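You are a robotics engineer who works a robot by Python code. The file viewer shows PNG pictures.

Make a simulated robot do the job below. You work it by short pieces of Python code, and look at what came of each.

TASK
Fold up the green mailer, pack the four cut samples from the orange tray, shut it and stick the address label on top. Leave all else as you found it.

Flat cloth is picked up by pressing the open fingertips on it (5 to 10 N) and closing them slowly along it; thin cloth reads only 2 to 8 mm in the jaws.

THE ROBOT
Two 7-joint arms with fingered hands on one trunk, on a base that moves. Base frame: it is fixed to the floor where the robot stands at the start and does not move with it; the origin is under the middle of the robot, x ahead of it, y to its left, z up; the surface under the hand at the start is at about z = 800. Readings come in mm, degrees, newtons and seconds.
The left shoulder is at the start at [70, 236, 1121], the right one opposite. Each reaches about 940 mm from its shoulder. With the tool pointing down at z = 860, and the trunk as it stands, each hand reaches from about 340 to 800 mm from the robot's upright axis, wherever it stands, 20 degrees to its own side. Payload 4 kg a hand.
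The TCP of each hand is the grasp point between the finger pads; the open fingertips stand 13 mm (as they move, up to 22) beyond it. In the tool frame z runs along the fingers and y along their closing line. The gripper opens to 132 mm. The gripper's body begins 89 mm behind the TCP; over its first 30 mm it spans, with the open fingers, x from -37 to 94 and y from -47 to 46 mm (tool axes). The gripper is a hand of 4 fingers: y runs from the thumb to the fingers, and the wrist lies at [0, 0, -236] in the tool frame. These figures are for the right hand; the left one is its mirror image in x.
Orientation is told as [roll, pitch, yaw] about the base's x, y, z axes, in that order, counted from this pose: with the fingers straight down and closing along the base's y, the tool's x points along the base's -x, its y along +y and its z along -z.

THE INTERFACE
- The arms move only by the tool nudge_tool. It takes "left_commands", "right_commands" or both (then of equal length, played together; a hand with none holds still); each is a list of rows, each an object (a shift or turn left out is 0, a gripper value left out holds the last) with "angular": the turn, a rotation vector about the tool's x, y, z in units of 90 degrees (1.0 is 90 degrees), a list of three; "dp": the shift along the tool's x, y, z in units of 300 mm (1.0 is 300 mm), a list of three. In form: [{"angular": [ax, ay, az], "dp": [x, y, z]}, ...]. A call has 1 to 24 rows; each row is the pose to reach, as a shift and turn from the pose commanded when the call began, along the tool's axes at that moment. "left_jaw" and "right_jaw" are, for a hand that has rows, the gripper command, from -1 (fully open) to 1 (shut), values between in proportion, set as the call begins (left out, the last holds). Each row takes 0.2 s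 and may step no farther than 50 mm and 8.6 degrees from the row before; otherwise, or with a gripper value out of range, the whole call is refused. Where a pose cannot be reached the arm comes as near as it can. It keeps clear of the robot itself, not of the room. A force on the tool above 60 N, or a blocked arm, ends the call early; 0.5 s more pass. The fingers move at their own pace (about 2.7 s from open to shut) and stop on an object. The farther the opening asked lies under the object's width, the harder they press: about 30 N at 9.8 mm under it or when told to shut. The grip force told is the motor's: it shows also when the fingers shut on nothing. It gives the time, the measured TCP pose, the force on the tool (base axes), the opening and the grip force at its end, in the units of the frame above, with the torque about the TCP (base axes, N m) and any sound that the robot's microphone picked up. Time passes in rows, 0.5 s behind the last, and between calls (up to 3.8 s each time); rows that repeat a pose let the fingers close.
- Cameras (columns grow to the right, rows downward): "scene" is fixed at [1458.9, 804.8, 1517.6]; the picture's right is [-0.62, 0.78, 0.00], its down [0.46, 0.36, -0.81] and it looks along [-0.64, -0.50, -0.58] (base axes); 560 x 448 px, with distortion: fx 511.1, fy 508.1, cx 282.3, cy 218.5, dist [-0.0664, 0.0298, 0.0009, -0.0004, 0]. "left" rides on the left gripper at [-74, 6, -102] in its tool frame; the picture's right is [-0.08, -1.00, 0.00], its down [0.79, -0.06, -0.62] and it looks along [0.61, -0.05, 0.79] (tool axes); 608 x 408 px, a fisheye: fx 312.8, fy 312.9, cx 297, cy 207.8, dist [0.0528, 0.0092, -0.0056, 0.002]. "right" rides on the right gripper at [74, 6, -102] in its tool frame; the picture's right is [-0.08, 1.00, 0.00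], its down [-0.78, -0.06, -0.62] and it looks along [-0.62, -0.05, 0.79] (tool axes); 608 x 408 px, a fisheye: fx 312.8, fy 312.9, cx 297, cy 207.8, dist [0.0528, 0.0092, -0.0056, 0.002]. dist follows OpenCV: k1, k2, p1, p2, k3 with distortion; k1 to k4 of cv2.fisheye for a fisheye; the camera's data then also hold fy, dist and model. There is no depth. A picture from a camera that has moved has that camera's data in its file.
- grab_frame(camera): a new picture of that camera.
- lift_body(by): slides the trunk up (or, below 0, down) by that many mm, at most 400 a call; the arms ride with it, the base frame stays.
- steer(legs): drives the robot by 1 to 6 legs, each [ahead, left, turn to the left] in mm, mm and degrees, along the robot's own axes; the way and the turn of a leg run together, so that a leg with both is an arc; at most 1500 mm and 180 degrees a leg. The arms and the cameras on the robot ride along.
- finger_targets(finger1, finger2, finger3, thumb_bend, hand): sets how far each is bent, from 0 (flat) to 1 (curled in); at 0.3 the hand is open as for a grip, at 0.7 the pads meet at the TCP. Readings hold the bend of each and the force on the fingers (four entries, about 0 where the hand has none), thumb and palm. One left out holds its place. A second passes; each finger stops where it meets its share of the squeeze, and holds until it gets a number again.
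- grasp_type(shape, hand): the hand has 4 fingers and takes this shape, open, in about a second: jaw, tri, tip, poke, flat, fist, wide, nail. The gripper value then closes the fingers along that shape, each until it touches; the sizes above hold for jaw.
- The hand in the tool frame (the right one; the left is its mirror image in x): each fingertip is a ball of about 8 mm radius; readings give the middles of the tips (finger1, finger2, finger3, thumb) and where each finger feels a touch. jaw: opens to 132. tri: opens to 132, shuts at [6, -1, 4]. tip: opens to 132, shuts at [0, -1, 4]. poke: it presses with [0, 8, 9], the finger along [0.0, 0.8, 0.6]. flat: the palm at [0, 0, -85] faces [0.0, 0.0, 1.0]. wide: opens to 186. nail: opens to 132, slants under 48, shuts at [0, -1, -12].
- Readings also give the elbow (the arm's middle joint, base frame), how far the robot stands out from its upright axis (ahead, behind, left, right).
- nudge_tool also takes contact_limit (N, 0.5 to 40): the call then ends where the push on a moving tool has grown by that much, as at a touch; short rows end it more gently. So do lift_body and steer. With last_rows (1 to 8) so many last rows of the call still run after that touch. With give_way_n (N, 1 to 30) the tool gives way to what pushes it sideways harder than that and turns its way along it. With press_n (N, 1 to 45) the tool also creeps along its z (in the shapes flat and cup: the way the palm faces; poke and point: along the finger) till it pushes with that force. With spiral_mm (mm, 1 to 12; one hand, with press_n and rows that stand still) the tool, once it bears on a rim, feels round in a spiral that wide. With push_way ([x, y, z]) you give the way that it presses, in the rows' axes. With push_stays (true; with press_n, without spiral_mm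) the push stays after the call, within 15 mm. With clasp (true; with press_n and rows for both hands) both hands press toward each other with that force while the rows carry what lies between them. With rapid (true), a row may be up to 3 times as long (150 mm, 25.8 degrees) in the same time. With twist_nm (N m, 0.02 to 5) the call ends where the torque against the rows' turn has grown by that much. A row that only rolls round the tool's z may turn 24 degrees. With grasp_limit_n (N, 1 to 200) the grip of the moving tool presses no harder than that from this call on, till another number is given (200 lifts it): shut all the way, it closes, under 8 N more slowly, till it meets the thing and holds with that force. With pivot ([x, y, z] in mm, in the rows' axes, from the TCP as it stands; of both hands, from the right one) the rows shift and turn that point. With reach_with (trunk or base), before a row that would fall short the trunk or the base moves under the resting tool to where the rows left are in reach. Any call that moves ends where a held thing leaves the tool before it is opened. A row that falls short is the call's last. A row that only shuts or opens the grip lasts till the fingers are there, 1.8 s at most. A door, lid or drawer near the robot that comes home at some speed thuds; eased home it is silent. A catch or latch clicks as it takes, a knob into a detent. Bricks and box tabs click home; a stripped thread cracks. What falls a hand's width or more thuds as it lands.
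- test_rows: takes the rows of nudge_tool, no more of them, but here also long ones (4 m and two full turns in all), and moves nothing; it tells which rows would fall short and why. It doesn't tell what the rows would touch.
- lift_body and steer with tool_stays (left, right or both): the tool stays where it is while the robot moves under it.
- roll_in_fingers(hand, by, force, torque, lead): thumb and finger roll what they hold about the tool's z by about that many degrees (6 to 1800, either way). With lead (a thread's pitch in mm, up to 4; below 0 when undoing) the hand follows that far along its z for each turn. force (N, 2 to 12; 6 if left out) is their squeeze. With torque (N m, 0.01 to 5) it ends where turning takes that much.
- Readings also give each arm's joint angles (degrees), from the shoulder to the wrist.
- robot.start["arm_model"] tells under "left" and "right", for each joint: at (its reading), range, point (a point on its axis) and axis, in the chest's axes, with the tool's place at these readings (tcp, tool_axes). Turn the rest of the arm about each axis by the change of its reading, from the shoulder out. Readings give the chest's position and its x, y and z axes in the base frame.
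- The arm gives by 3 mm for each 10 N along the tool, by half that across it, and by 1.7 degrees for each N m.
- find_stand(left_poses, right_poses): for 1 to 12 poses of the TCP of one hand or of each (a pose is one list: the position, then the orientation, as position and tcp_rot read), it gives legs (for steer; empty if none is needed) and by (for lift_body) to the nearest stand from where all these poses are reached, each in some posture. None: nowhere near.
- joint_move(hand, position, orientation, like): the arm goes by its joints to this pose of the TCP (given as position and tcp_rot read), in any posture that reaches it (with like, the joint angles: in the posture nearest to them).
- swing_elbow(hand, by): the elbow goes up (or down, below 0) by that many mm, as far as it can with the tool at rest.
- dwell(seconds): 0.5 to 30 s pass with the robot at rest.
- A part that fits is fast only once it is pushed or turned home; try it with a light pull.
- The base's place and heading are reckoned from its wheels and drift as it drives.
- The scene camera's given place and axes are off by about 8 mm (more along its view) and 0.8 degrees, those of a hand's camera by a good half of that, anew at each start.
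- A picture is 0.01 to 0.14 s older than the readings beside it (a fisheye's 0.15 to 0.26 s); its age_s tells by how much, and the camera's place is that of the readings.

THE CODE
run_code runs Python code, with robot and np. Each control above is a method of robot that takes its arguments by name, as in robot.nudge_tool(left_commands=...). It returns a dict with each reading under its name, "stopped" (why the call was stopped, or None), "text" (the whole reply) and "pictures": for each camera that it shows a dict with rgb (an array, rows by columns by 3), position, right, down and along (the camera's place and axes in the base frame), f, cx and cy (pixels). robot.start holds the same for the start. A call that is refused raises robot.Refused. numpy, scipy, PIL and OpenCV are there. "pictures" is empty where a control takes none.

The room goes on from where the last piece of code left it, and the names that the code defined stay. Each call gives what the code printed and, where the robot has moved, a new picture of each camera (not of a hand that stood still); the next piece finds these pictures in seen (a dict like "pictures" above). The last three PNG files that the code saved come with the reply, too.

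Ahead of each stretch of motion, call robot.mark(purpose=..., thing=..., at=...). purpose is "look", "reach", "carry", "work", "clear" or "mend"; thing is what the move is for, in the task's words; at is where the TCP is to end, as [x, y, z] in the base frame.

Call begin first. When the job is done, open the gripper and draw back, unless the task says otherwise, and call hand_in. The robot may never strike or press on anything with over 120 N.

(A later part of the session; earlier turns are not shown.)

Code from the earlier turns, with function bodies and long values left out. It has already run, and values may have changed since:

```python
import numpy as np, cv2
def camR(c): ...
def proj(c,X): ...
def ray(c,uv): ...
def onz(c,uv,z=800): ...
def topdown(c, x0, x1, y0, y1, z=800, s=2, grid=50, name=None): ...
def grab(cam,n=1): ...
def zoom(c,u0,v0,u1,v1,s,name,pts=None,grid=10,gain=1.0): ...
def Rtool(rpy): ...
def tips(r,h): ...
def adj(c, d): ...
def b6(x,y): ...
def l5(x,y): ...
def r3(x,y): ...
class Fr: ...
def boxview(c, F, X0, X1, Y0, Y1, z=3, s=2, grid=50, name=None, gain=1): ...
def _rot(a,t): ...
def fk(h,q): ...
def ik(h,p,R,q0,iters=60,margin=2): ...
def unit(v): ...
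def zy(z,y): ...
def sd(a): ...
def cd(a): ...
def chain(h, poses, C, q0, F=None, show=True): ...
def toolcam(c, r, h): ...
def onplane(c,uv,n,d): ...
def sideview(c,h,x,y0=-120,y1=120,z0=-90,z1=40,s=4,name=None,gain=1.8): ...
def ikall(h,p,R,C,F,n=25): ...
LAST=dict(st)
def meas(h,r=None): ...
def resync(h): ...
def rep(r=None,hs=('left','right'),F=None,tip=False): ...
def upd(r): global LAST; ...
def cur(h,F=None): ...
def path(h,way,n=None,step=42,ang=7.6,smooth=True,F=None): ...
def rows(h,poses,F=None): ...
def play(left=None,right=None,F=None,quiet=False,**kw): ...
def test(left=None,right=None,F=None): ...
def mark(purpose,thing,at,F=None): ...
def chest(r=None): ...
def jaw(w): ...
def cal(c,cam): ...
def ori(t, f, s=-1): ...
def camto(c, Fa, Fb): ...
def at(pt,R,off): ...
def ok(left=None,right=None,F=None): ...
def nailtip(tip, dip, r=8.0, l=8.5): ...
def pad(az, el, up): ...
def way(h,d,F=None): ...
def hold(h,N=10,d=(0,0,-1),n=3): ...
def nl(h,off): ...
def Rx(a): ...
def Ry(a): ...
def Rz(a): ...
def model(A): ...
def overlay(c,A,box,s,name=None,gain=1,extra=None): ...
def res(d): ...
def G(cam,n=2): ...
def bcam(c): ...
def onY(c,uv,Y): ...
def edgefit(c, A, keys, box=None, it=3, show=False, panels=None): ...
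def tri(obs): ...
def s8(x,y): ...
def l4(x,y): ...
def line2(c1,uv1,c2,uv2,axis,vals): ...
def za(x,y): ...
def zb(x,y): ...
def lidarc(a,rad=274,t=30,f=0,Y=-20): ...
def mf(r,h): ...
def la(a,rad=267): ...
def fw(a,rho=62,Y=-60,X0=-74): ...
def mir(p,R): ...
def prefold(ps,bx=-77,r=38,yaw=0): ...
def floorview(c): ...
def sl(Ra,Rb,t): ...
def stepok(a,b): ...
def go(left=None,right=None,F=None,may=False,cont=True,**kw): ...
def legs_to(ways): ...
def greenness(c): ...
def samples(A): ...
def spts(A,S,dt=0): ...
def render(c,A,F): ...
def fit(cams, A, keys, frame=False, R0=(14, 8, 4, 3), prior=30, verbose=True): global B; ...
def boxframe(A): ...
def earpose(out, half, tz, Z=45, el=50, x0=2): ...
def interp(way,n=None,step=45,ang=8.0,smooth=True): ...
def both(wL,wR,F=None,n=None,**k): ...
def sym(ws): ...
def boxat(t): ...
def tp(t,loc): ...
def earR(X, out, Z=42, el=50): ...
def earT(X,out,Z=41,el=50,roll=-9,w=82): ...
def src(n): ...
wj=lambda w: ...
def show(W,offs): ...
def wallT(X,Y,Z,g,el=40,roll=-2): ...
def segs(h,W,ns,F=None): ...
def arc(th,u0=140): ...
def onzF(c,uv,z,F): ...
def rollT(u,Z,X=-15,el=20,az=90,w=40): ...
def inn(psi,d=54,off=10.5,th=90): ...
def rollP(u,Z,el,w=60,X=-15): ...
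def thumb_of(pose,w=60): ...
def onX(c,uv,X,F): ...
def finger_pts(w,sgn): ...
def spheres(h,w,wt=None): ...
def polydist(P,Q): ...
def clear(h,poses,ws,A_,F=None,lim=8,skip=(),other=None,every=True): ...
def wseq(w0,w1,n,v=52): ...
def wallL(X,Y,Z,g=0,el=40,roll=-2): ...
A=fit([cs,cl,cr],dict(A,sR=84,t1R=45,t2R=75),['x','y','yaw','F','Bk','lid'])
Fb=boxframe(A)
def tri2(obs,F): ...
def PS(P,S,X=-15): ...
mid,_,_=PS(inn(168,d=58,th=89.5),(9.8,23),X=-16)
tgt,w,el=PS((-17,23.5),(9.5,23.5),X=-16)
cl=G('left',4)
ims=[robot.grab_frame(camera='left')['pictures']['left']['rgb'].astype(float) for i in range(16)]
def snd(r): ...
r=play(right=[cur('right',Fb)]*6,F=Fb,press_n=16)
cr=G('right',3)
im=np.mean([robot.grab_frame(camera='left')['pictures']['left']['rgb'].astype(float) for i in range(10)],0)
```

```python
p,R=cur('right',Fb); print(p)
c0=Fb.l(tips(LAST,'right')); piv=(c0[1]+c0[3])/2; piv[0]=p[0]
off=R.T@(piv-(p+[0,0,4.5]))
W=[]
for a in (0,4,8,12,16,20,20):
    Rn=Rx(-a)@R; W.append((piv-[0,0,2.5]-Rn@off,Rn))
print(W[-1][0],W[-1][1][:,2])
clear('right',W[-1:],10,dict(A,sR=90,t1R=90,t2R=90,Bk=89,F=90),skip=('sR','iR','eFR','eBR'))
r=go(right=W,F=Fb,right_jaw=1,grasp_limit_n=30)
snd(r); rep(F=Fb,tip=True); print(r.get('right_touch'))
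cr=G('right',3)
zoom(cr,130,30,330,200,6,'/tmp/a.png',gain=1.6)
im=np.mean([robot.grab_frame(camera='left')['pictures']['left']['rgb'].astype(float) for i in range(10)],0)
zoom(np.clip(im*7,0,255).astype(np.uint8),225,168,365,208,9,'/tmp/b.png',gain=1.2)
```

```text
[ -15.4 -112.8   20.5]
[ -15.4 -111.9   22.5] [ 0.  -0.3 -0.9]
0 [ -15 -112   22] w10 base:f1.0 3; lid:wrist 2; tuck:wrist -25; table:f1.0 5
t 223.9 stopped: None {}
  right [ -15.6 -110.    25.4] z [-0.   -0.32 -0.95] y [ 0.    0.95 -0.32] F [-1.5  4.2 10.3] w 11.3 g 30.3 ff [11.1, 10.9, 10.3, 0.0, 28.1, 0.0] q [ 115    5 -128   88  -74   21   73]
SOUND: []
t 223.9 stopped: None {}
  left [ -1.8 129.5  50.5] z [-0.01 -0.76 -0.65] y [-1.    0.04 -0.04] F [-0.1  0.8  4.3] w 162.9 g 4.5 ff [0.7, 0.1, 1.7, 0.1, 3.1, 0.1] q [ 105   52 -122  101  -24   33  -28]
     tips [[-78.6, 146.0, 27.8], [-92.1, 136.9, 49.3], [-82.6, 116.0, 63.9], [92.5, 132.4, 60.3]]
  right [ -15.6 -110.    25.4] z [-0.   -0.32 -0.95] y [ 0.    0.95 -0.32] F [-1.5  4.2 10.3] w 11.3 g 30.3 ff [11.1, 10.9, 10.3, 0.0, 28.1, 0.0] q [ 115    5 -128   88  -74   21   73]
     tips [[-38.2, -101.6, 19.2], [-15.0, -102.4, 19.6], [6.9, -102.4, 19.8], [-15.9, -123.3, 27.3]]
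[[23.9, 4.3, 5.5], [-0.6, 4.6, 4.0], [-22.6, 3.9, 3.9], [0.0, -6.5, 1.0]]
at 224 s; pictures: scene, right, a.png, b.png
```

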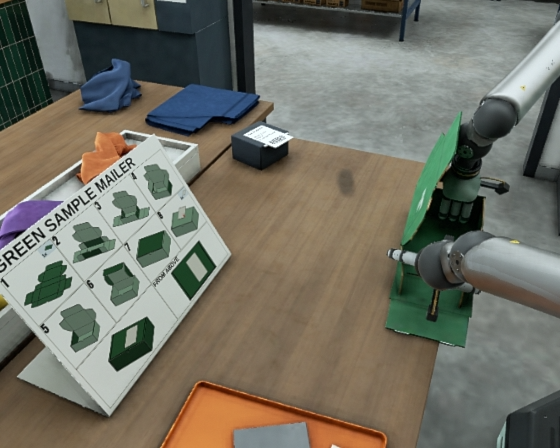

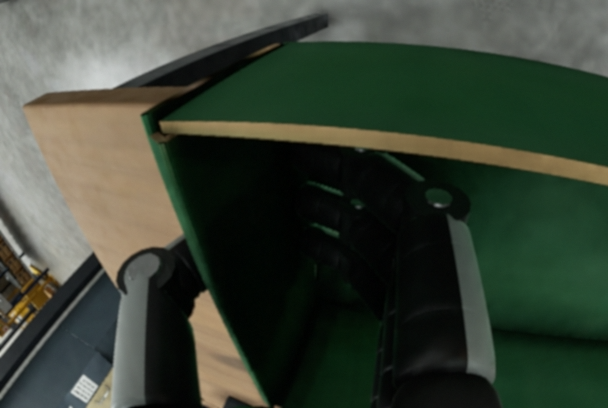

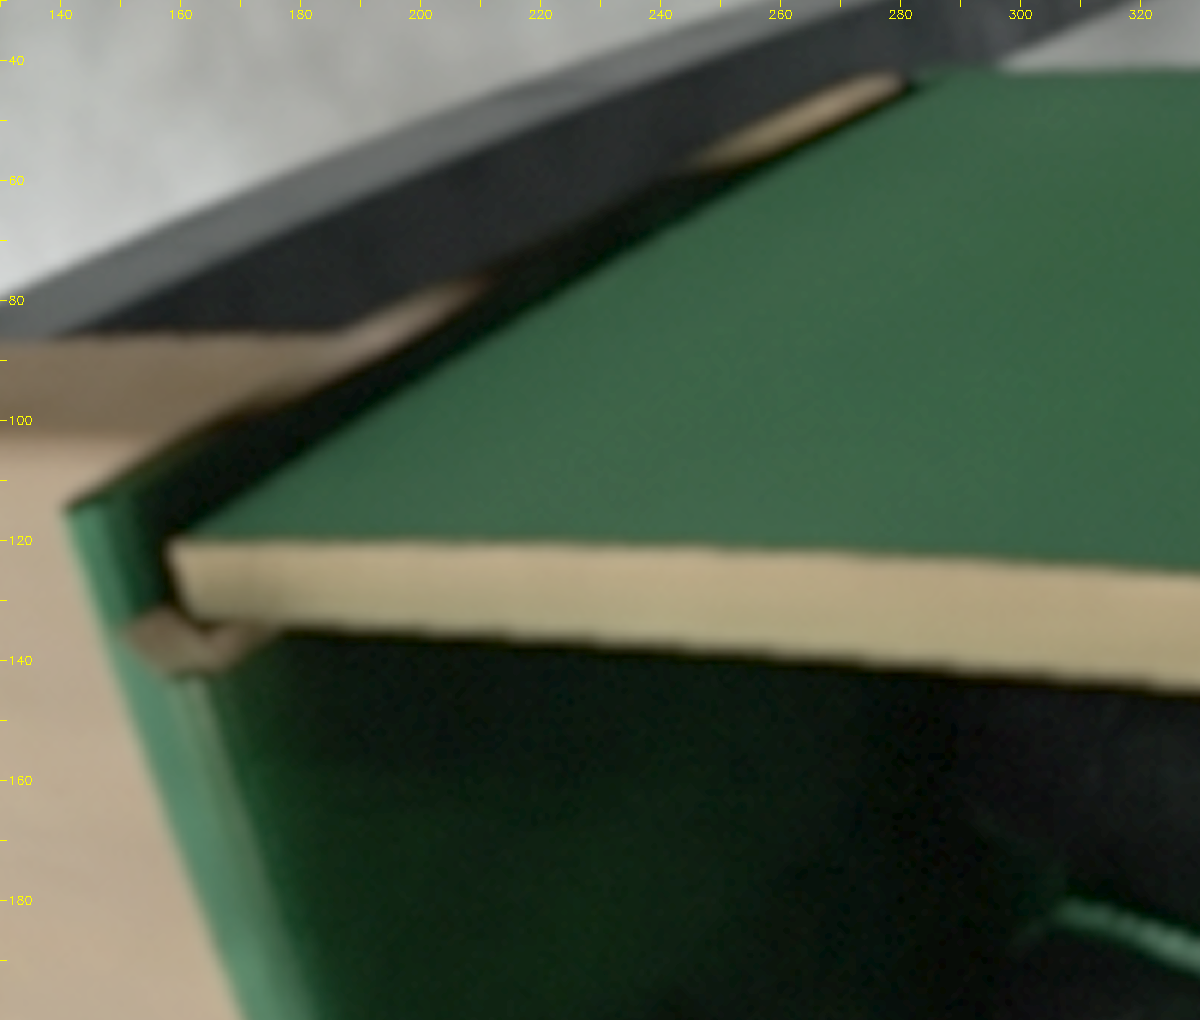

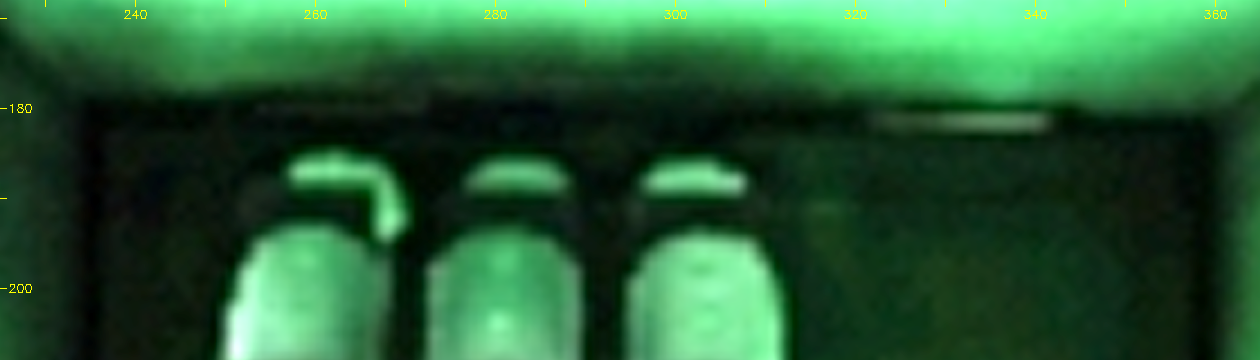

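```python
im=np.mean([robot.grab_frame(camera='right')['pictures']['right']['rgb'].astype(float) for i in range(16)],0)
cr=G('right',2)
pts=np.array([[x,y,3] for x in (25,55) for y in (-107,)])
zoom(np.clip(im*7,0,255).astype(np.uint8),240,130,400,380,5,'/tmp/b.png',gain=1.2,pts=proj(cr,Fb.w(pts)))
print(Fb.l(np.array(cr['position'])))
for uv,X in (((141,115),-77),((151,137),-72.5),((161,143),-72.5),((165,143),-72.5),((158,120),-78),((286,42),-78)):
    print(uv,onX(cr,uv,X,Fb).round(1))
cs=G('scene',6); zoom(cs,395,160,505,260,10,'/tmp/c.png',gain=2.2)
```

```text
[-93.5 -67.1 119.9]
(141, 115) [ -77.  -112.3   81.1]
(151, 137) [ -72.5 -111.4   81.2]
(161, 143) [ -72.5 -107.    83.3]
(165, 143) [ -72.5 -106.1   83.2]
(158, 120) [ -78.  -103.5   85.6]
(286, 42) [ -78.  -107.1   18.9]
at 224 s; pictures: b.png, c.png
```

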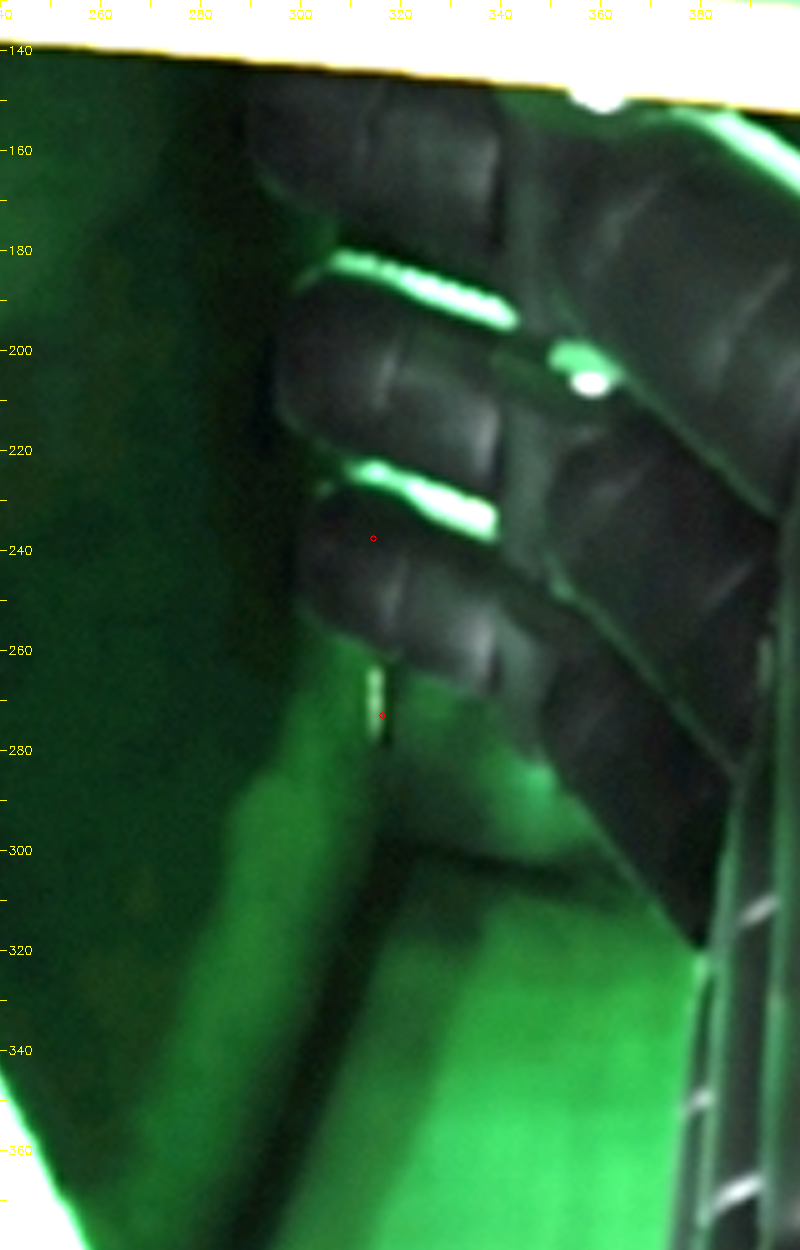

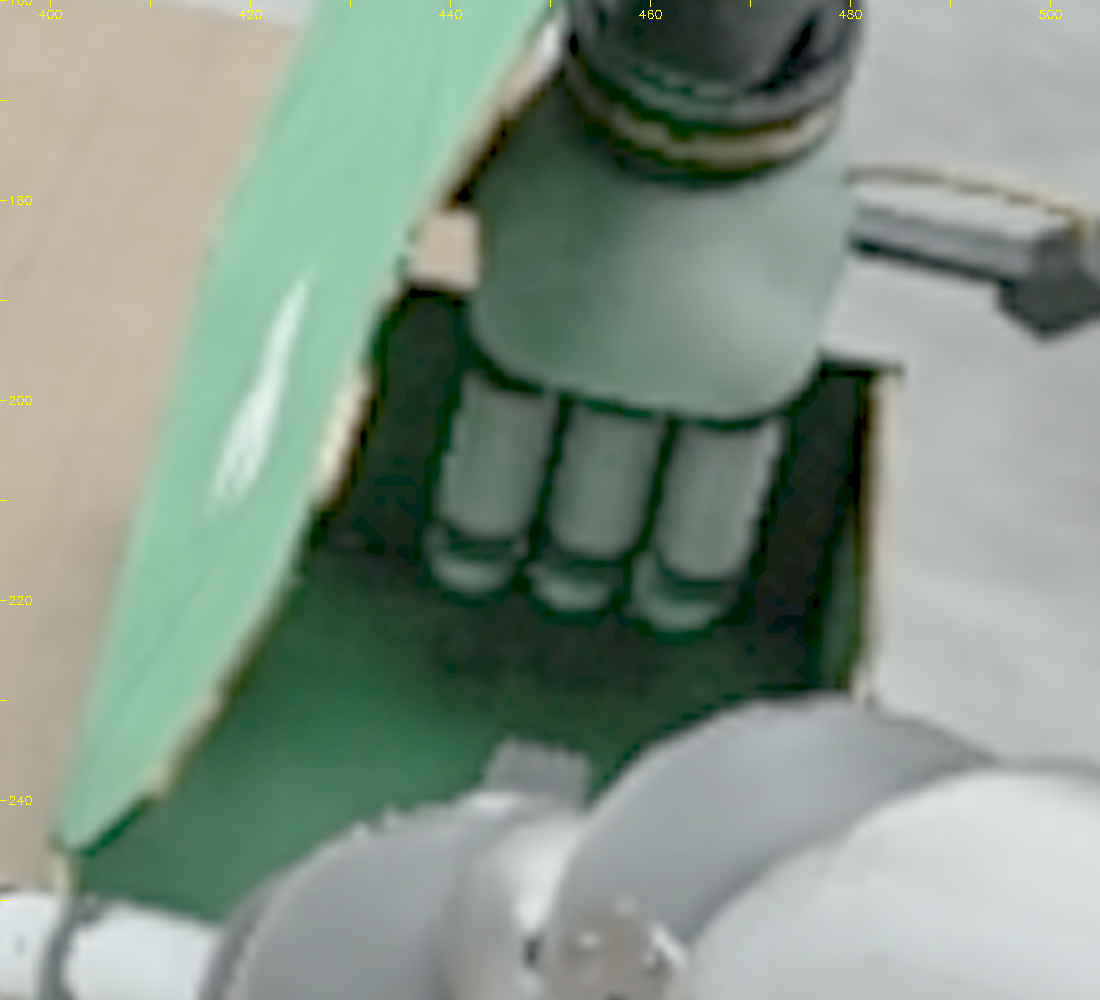

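```python
resync('right')
r=play(right=[cur('right',Fb)]*7,F=Fb,press_n=32,push_way=way('right',(0,0,-1)))
snd(r); rep(F=Fb,tip=True,hs=['right']); print(r.get('right_touch'))
cr=G('right',3)
zoom(cr,110,30,310,200,6,'/tmp/a.png',gain=1.6)
im=np.mean([robot.grab_frame(camera='left')['pictures']['left']['rgb'].astype(float) for i in range(10)],0)
zoom(np.clip(im*7,0,255).astype(np.uint8),225,168,365,208,9,'/tmp/b.png',gain=1.2)
im=np.mean([robot.grab_frame(camera='right')['pictures']['right']['rgb'].astype(float) for i in range(10)],0)
zoom(np.clip(im*7,0,255).astype(np.uint8),270,230,370,330,8,'/tmp/c.png',gain=1.2)
```

```text
t 225.5 stopped: None {}
  right [ -14.9 -108.1   23.8] z [ 0.   -0.33 -0.94] y [ 0.    0.94 -0.33] F [-2.2  4.3 31.1] w 11.4 g 29.9 ff [11.6, 11.4, 12.1, 0.0, 31.3, 0.1] q [ 114    4 -128   87  -75   21   73]
SOUND: []
t 225.5 stopped: None {}
  right [ -14.9 -108.1   23.8] z [ 0.   -0.33 -0.94] y [ 0.    0.94 -0.33] F [-2.2  4.3 31.1] w 11.4 g 29.9 ff [11.6, 11.4, 12.1, 0.0, 31.3, 0.1] q [ 114    4 -128   87  -75   21   73]
     tips [[-38.1, -100.7, 19.6], [-15.1, -101.2, 19.5], [8.0, -101.1, 19.8], [-15.3, -122.2, 26.2]]
[[22.9, 2.7, 4.3], [-0.6, 2.4, 4.5], [-23.9, 3.0, 5.3], [0.5, -7.8, 1.1]]
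at 226 s; pictures: scene, a.png, b.png, c.png
```

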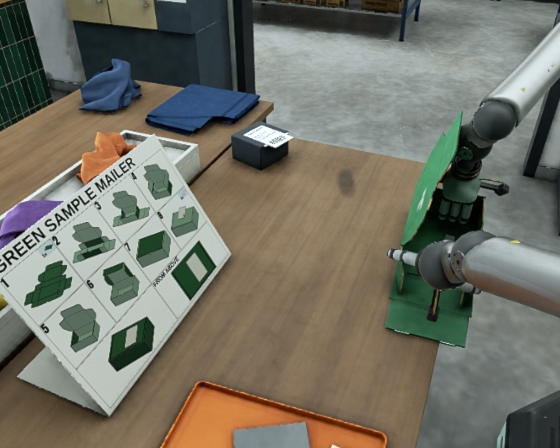

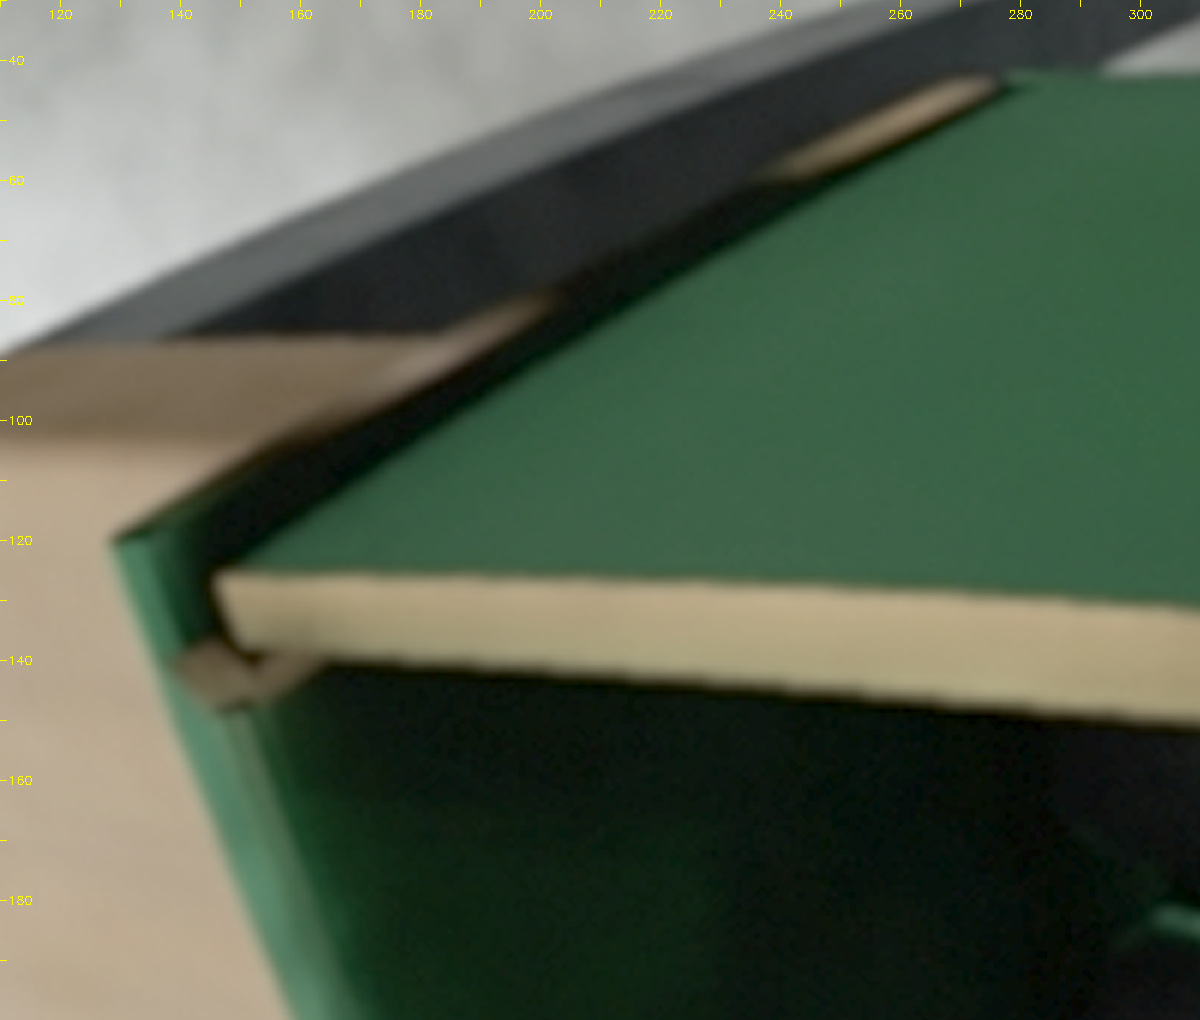

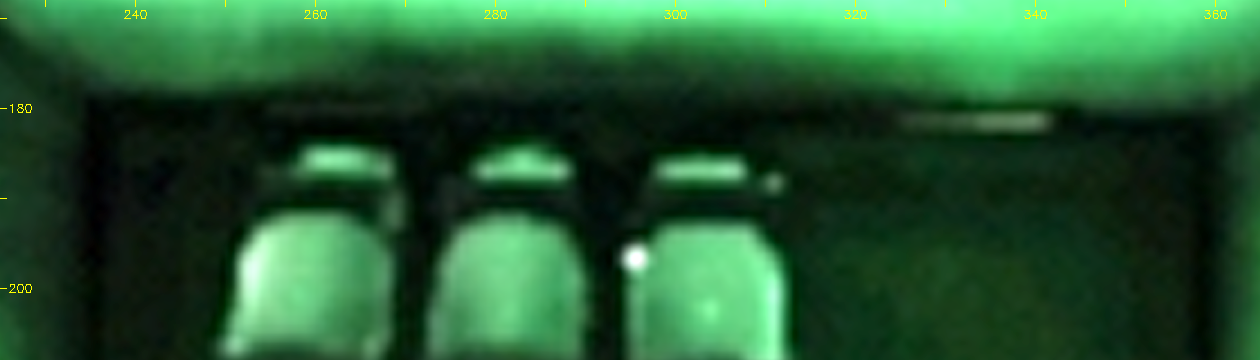

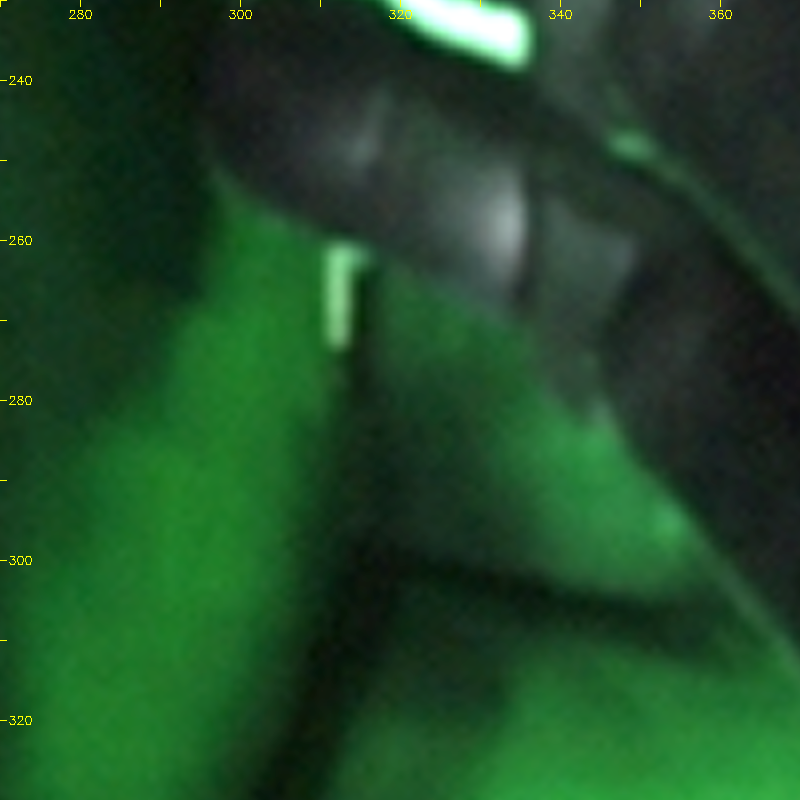

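```python
def pinchR(el,Yc=-112.3,Zc=23.5,X=-15.5): return at([X,Yc,Zc],pad(90,el,1),[0,0,3.5])
tgt=pinchR(76)
mark('work','right side wall of the mailer',tgt[0],Fb)
r=go(right=path('right',[pinchR(104,Zc=22.5),tgt],F=Fb),F=Fb,right_jaw=1,grasp_limit_n=10)
snd(r); rep(F=Fb,tip=True); print(r.get('right_touch'))
cr=G('right',3); cl=G('left',3); cs=G('scene',3)
A.update(sR=91,t1R=65,t2R=115,F=90,Bk=90,eFR=90,eBR=90,eFL=15,eBL=12,lid=20)
A=fit([cs,cl,cr],A,['x','y','yaw','F','Bk','lid','eFL','eBL'])
overlay(cl,A,(0,0,608,408),2.2,'/tmp/a.png',gain=1.6)
overlay(cr,A,(0,0,608,408),2.2,'/tmp/b.png',gain=1.6)
overlay(cs,A,(370,90,520,360),4,'/tmp/c.png',gain=1.4)
```

```text
t 227.0 stopped: None {}
  right [ -16.5 -115.    24.6] z [-0.    0.23 -0.97] y [-0.    0.97  0.23] F [0.5 0.7 6.2] w 10.4 g 10.4 ff [4.1, 4.1, 3.7, 0.0, 10.8, 0.1] q [ 112   33 -122   99  -56   21   65]
SOUND: []
t 227.0 stopped: None {}
  left [ -1.1 129.6  50.7] z [-0.01 -0.76 -0.65] y [-1.    0.04 -0.04] F [-0.4 -0.2  1.9] w 161.9 g 5.0 ff [0.4, 0.0, 1.8, 0.0, 2.3, 0.0] q [ 105   52 -122  101  -24   33  -28]
     tips [[-78.9, 146.0, 28.6], [-91.4, 136.7, 49.6], [-82.4, 116.3, 64.1], [91.6, 132.6, 60.3]]
  right [ -16.5 -115.    24.6] z [-0.    0.23 -0.97] y [-0.    0.97  0.23] F [0.5 0.7 6.2] w 10.4 g 10.4 ff [4.1, 4.1, 3.7, 0.0, 10.8, 0.1] q [ 112   33 -122   99  -56   21   65]
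     tips [[-39.4, -102.9, 21.2], [-16.4, -103.0, 21.7], [6.8, -103.2, 22.9], [-16.8, -124.9, 19.9]]
[[22.7, 4.8, 3.5], [-0.2, 5.2, 3.3], [-23.3, 5.3, 3.6], [-0.1, -4.4, 3.1]]
{'x': -86.7, 'y': -27.8, 'yaw': 5.1, 'F': 90.3, 'Bk': 87.9, 'lid': 21.9, 'eFL': 18.5, 'eBL': 12.7} n [167, 47, 87] rms 1.04
at 227 s; pictures: scene, right, a.png, b.png, c.png
```

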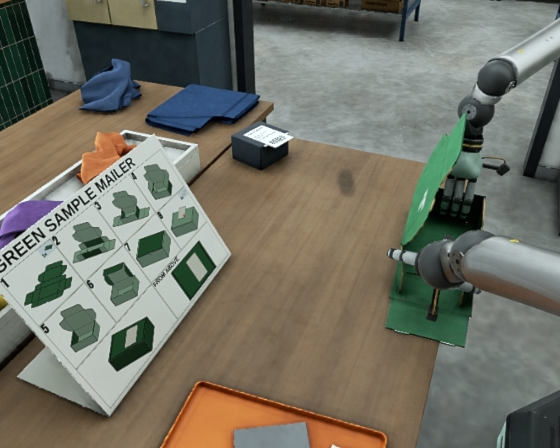

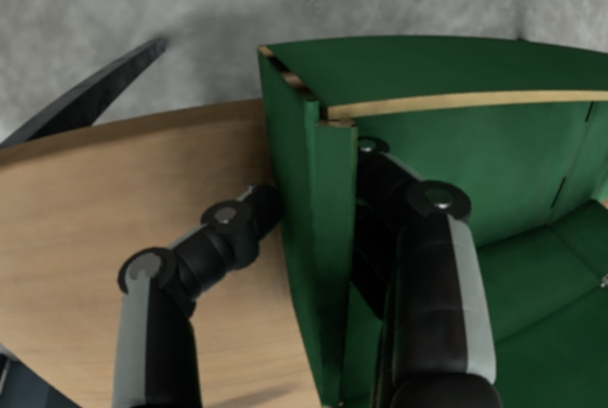

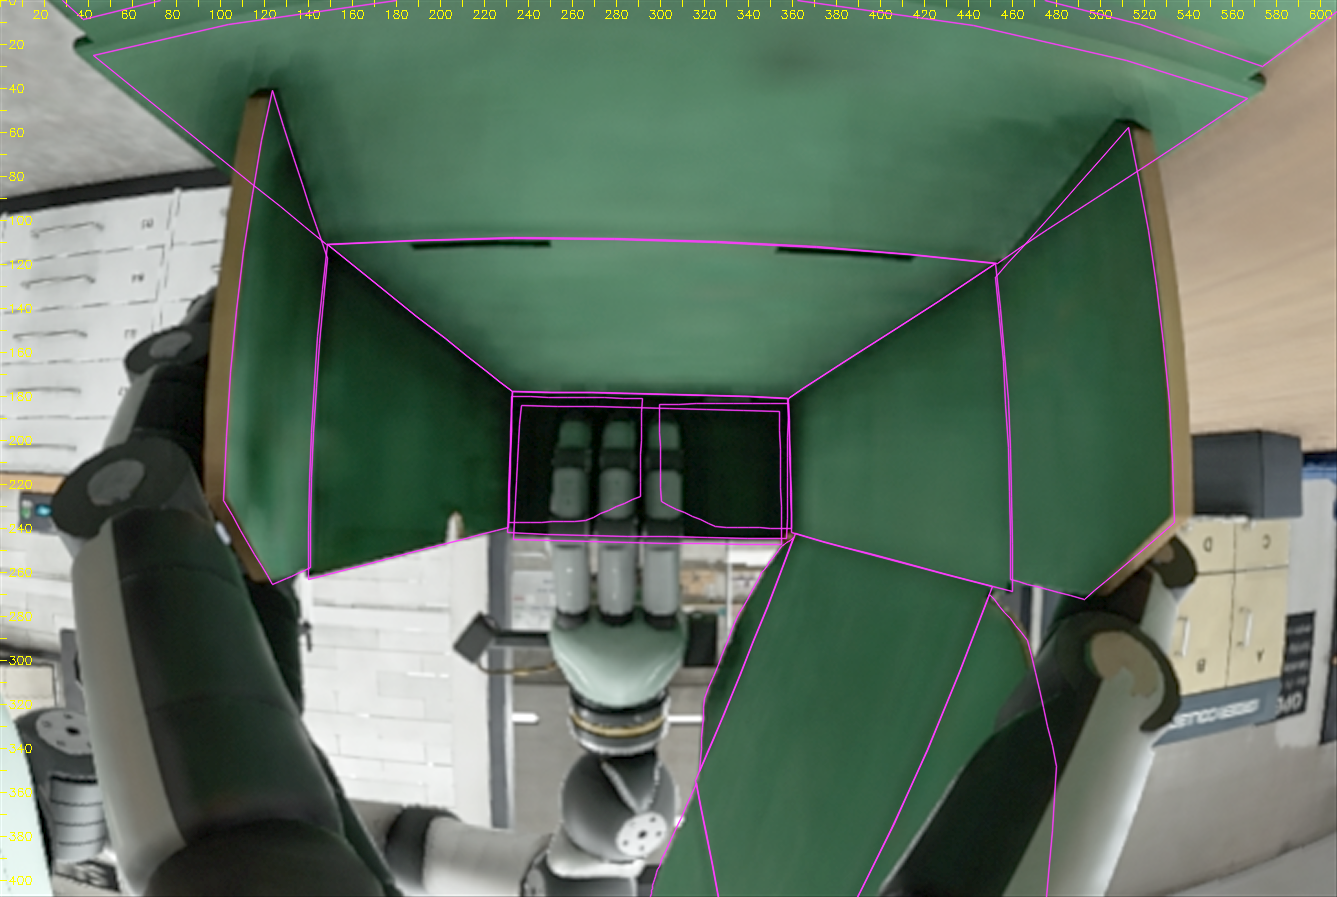

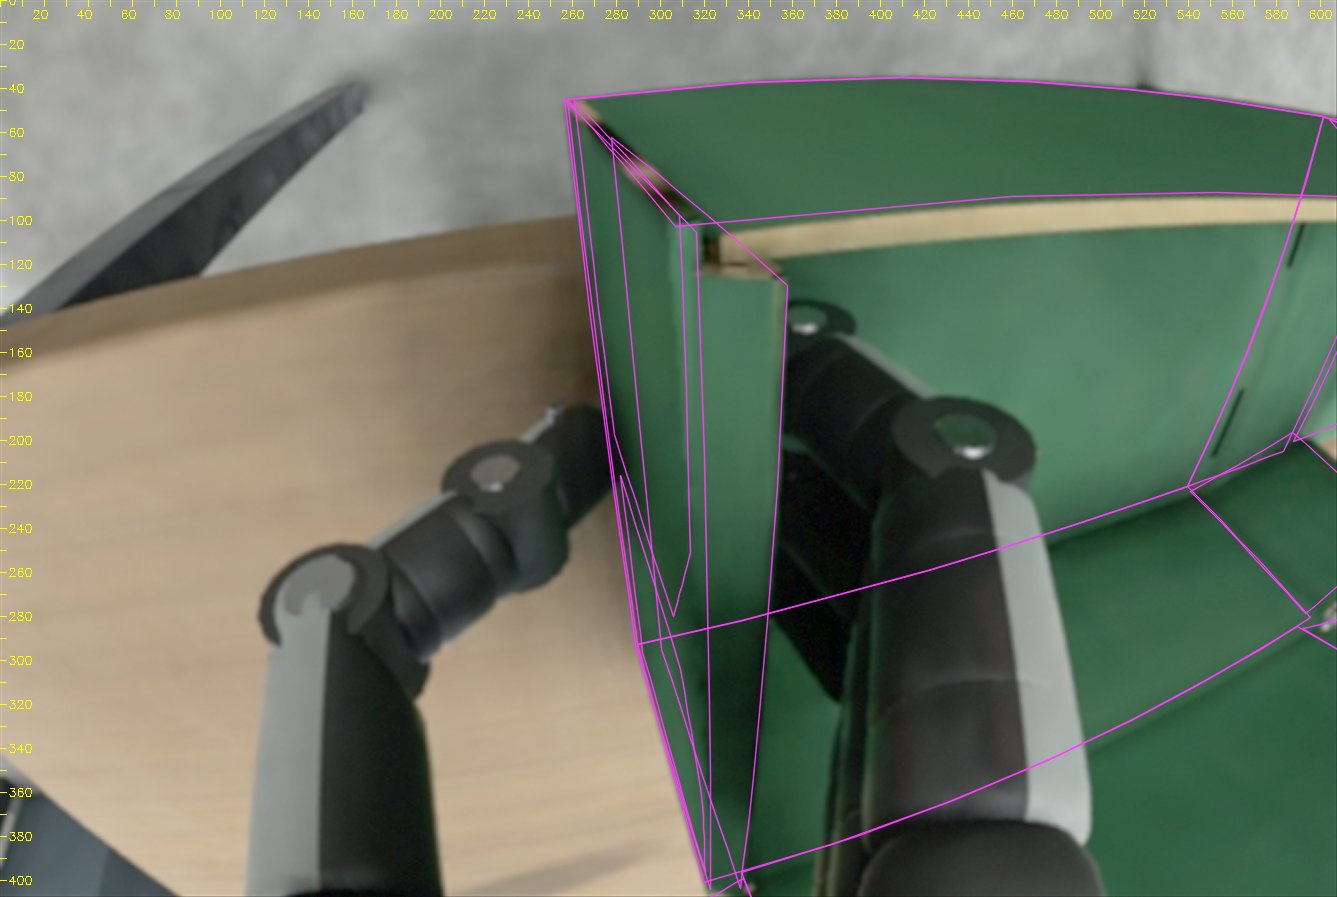

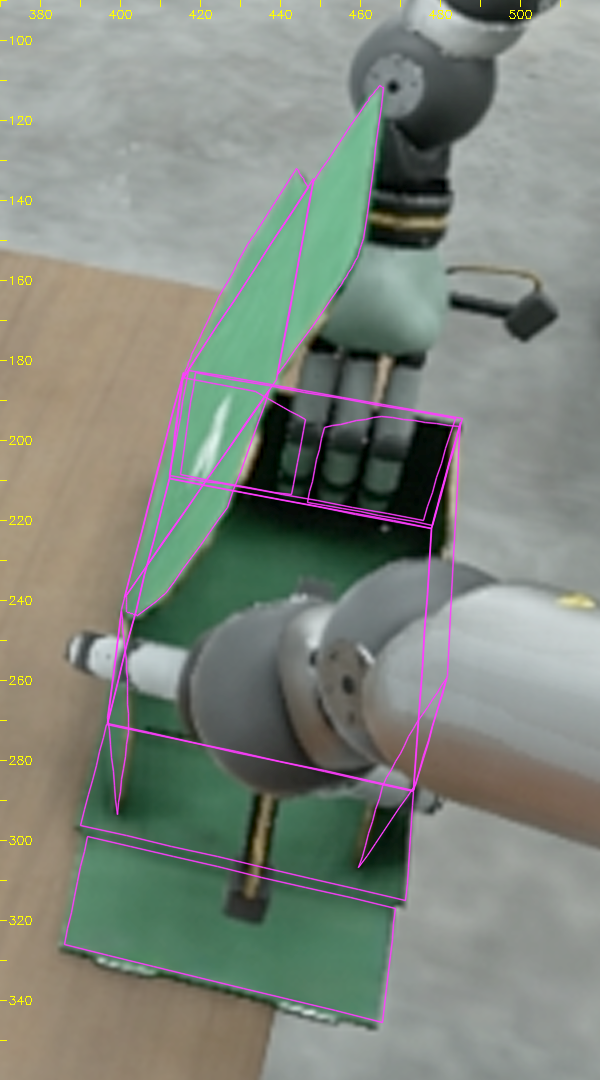

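```python
def earL(out,Z=48,X=0,el=40,roll=-2,g=0):
    R=Rz(g)@zy([0,cd(el),-sd(el)],[-1,0,0])@Rz(roll); return mir(*at([X,-115-out,Z],R,[0,0,4]))
print(cur('left',Fb)[0],earL(33)[0])
WL=[earL(24,50),earL(33,46),earL(38,45),earL(40,45),earL(40,45),earL(40,45),earL(39,45),earL(38,45),earL(36,45),earL(34,45)]
mark('work','left ears of the mailer',WL[-1][0],Fb)
r=go(left=WL,right=[cur('right',Fb)],F=Fb,left_jaw=wj(62),right_jaw=1,grasp_limit_n=30)
snd(r); rep(F=Fb,tip=True); print(r.get('left_touch'),r['left_fingertips'])
cl=G('left',3); cs=G('scene',2)
A.update(eFL=65,eBL=65)
overlay(cl,A,(0,0,608,408),2.2,'/tmp/a.png',gain=1.6)
overlay(cs,A,(370,90,520,360),4,'/tmp/c.png',gain=1.4)
```

```text
[ -0.4 129.9  50.4] [  0.  151.1  50.6]
t 229.5 stopped: None {}
  left [ -2.1 152.2  46.9] z [-0.01 -0.77 -0.64] y [-1.    0.03 -0.02] F [-0.3  2.6  2. ] w 147.4 g 4.4 ff [0.0, 0.0, 1.7, 0.0, 1.6, 0.1] q [ 104   54 -123  100  -25   35  -30]
  right [ -16.5 -115.1   24.1] z [-0.    0.23 -0.97] y [0.   0.97 0.23] F [1.  0.1 6.1] w 10.1 g 29.7 ff [10.1, 10.3, 9.3, 0.0, 29.0, 0.0] q [ 112   33 -122   99  -56   21   65]
SOUND: []
t 229.5 stopped: None {}
  left [ -2.1 152.2  46.9] z [-0.01 -0.77 -0.64] y [-1.    0.03 -0.02] F [-0.3  2.6  2. ] w 147.4 g 4.4 ff [0.0, 0.0, 1.7, 0.0, 1.6, 0.1] q [ 104   54 -123  100  -25   35  -30]
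     tips [[-73.1, 165.1, 24.6], [-85.4, 155.0, 45.8], [-78.3, 136.3, 60.4], [83.4, 151.6, 49.8]]
  right [ -16.5 -115.1   24.1] z [-0.    0.23 -0.97] y [0.   0.97 0.23] F [1.  0.1 6.1] w 10.1 g 29.7 ff [10.1, 10.3, 9.3, 0.0, 29.0, 0.0] q [ 112   33 -122   99  -56   21   65]
     tips [[-39.9, -103.6, 22.9], [-16.6, -105.2, 22.4], [6.8, -103.4, 22.4], [-17.1, -124.2, 20.7]]
[None, None, [23.8, 68.3, 4.2], [-0.3, -64.8, -27.8]] [[-23.0, 71.7, 4.8], [0.1, 83.3, -0.9], [23.0, 75.5, 4.1], [-0.1, -85.5, -1.9]]
at 229 s; pictures: scene, left, a.png, c.png
```

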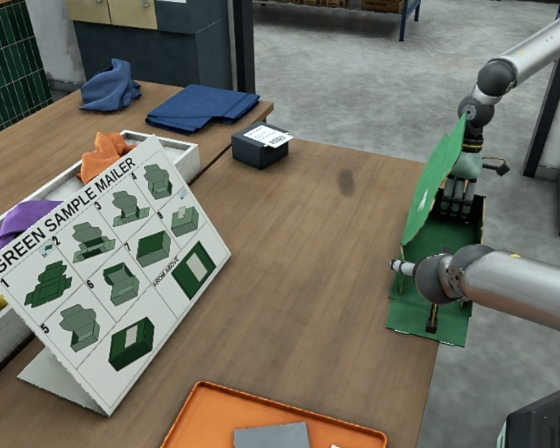

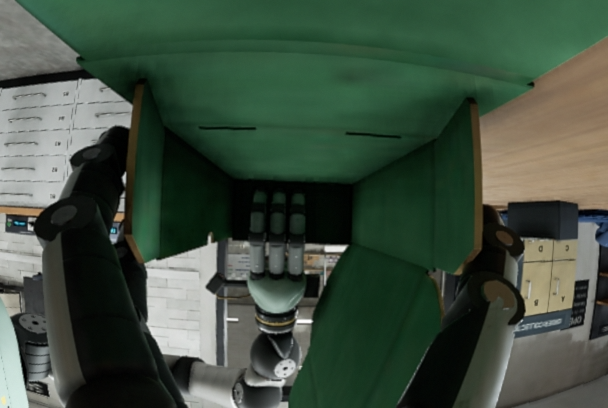

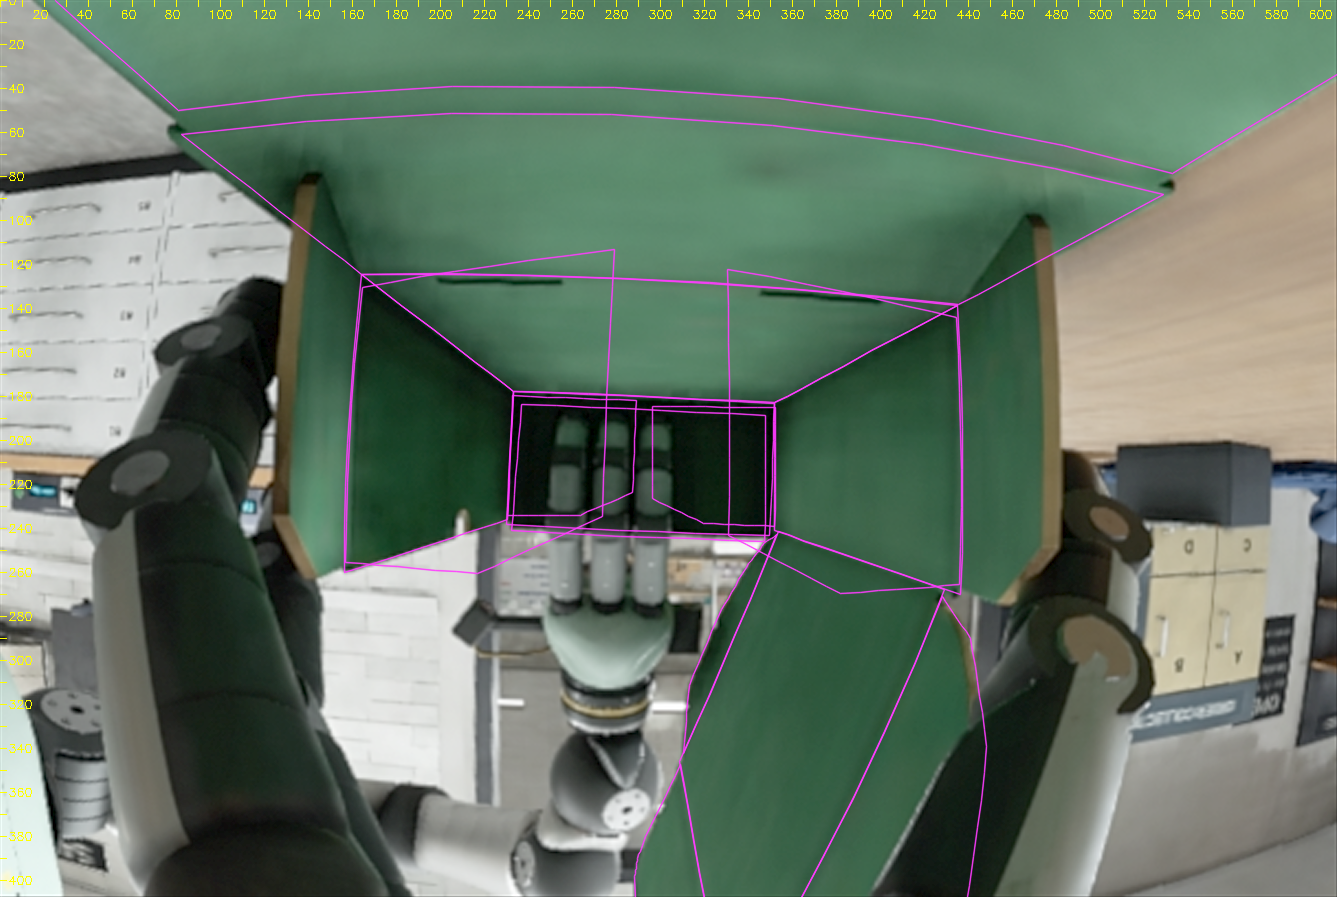

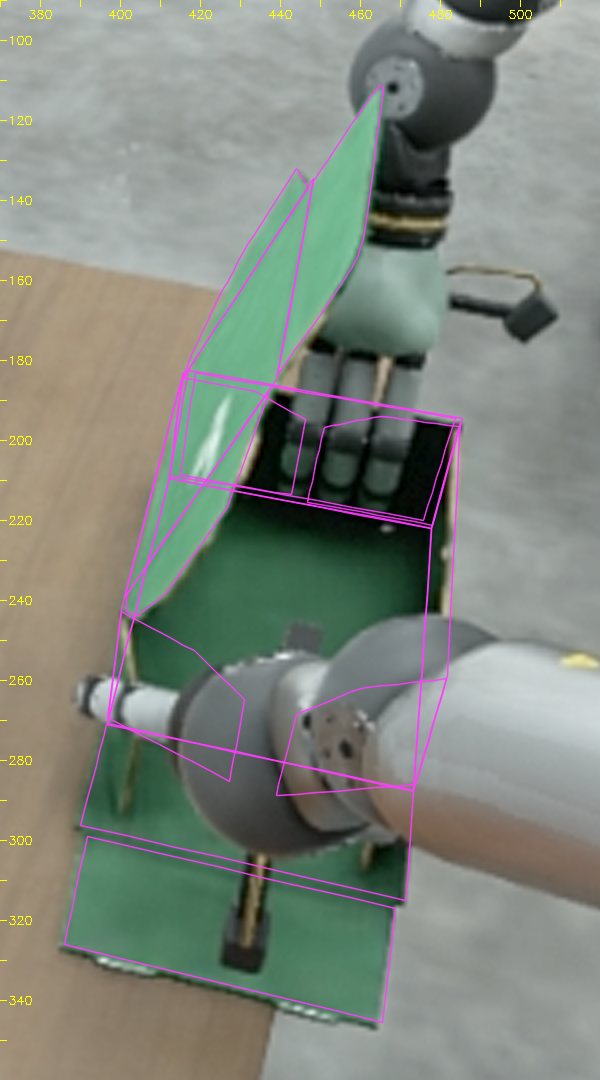

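```python
r=upd(robot.finger_targets(hand='left',finger1=0.51,finger2=0.51,finger3=0.51,thumb_bend=0.51))
snd(r); rep(F=Fb,tip=True,hs=['left']); print(r.get('left_touch'),r['left_fingertips'],r['left_bend'])
cl=G('left',3)
overlay(cl,A,(0,0,608,408),2.2,'/tmp/a.png',gain=1.6)
```

```text
SOUND: []
t 230.8 stopped: None {}
  left [ -0.7 151.   46.6] z [-0.01 -0.77 -0.64] y [-1.    0.02 -0.02] F [-0.3  1.1  0.4] w 112.9 g 2.3 ff [0.0, 1.5, 0.0, 0.1, 1.1, 0.0] q [ 104   54 -123  100  -25   35  -30]
     tips [[-42.1, 159.8, 23.4], [-42.1, 144.3, 40.0], [-70.6, 134.1, 61.0], [82.1, 149.5, 48.9]]
[None, [3.8, 38.6, 14.2], None, [1.8, -61.9, -26.1]] [[-22.2, 42.1, 8.4], [0.5, 41.4, 9.6], [24.0, 69.2, 4.2], [0.2, -82.8, -0.9]] [0.49, 0.49, 0.33, 0.31]
at 231 s; pictures: scene, left, a.png
```

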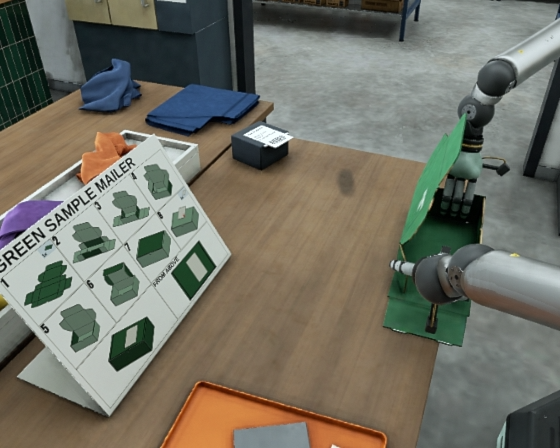

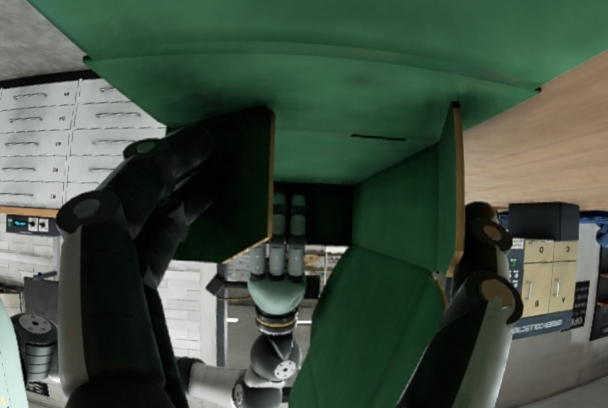

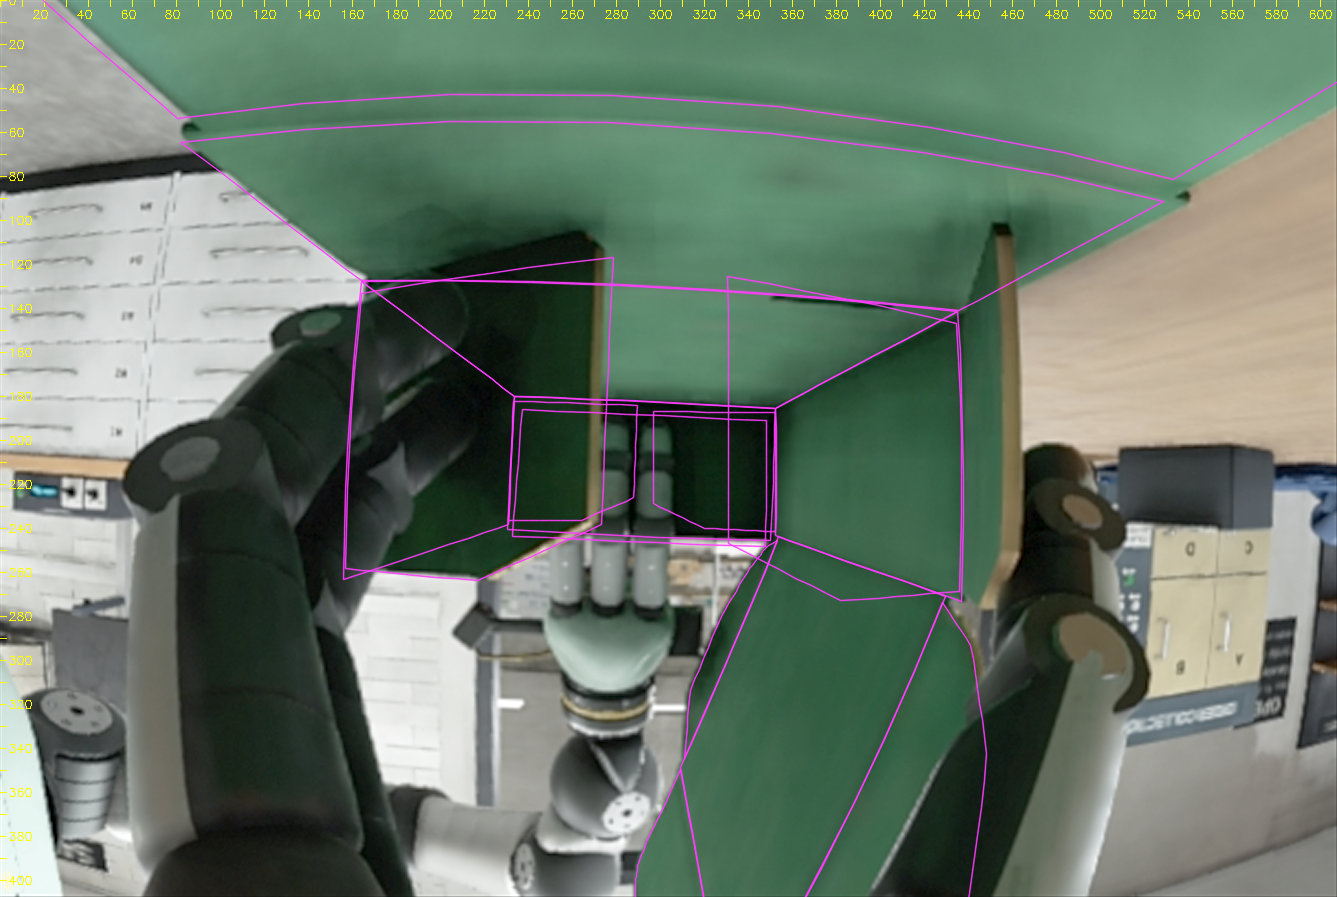

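```python
r=upd(robot.finger_targets(hand='left',thumb_bend=0.52))
snd(r); rep(F=Fb,tip=True,hs=['left']); print(r.get('left_touch'),r['left_fingertips'],r['left_bend'])
cl=G('left',3)
overlay(cl,A,(0,0,608,408),2.2,'/tmp/a.png',gain=1.6)
```

```text
SOUND: []
t 231.9 stopped: None {}
  left [  0.8 150.3  46.8] z [-0.   -0.77 -0.64] y [-1.    0.02 -0.02] F [0.1 2.  0.8] w 97.9 g 1.4 ff [0.0, 1.1, 0.1, 0.0, 2.0, 0.0] q [ 104   54 -123  100  -25   35  -30]
     tips [[-37.0, 161.4, 24.4], [-37.8, 145.5, 40.9], [-69.1, 133.3, 61.0], [72.3, 144.7, 45.2]]
[None, [5.5, 39.3, 15.4], None, [3.3, -64.0, 7.7]] [[-23.1, 38.5, 5.9], [-0.3, 38.6, 7.6], [24.0, 69.2, 4.2], [0.1, -71.6, 5.1]] [0.51, 0.51, 0.33, 0.33]
at 232 s; pictures: scene, left, a.png
```

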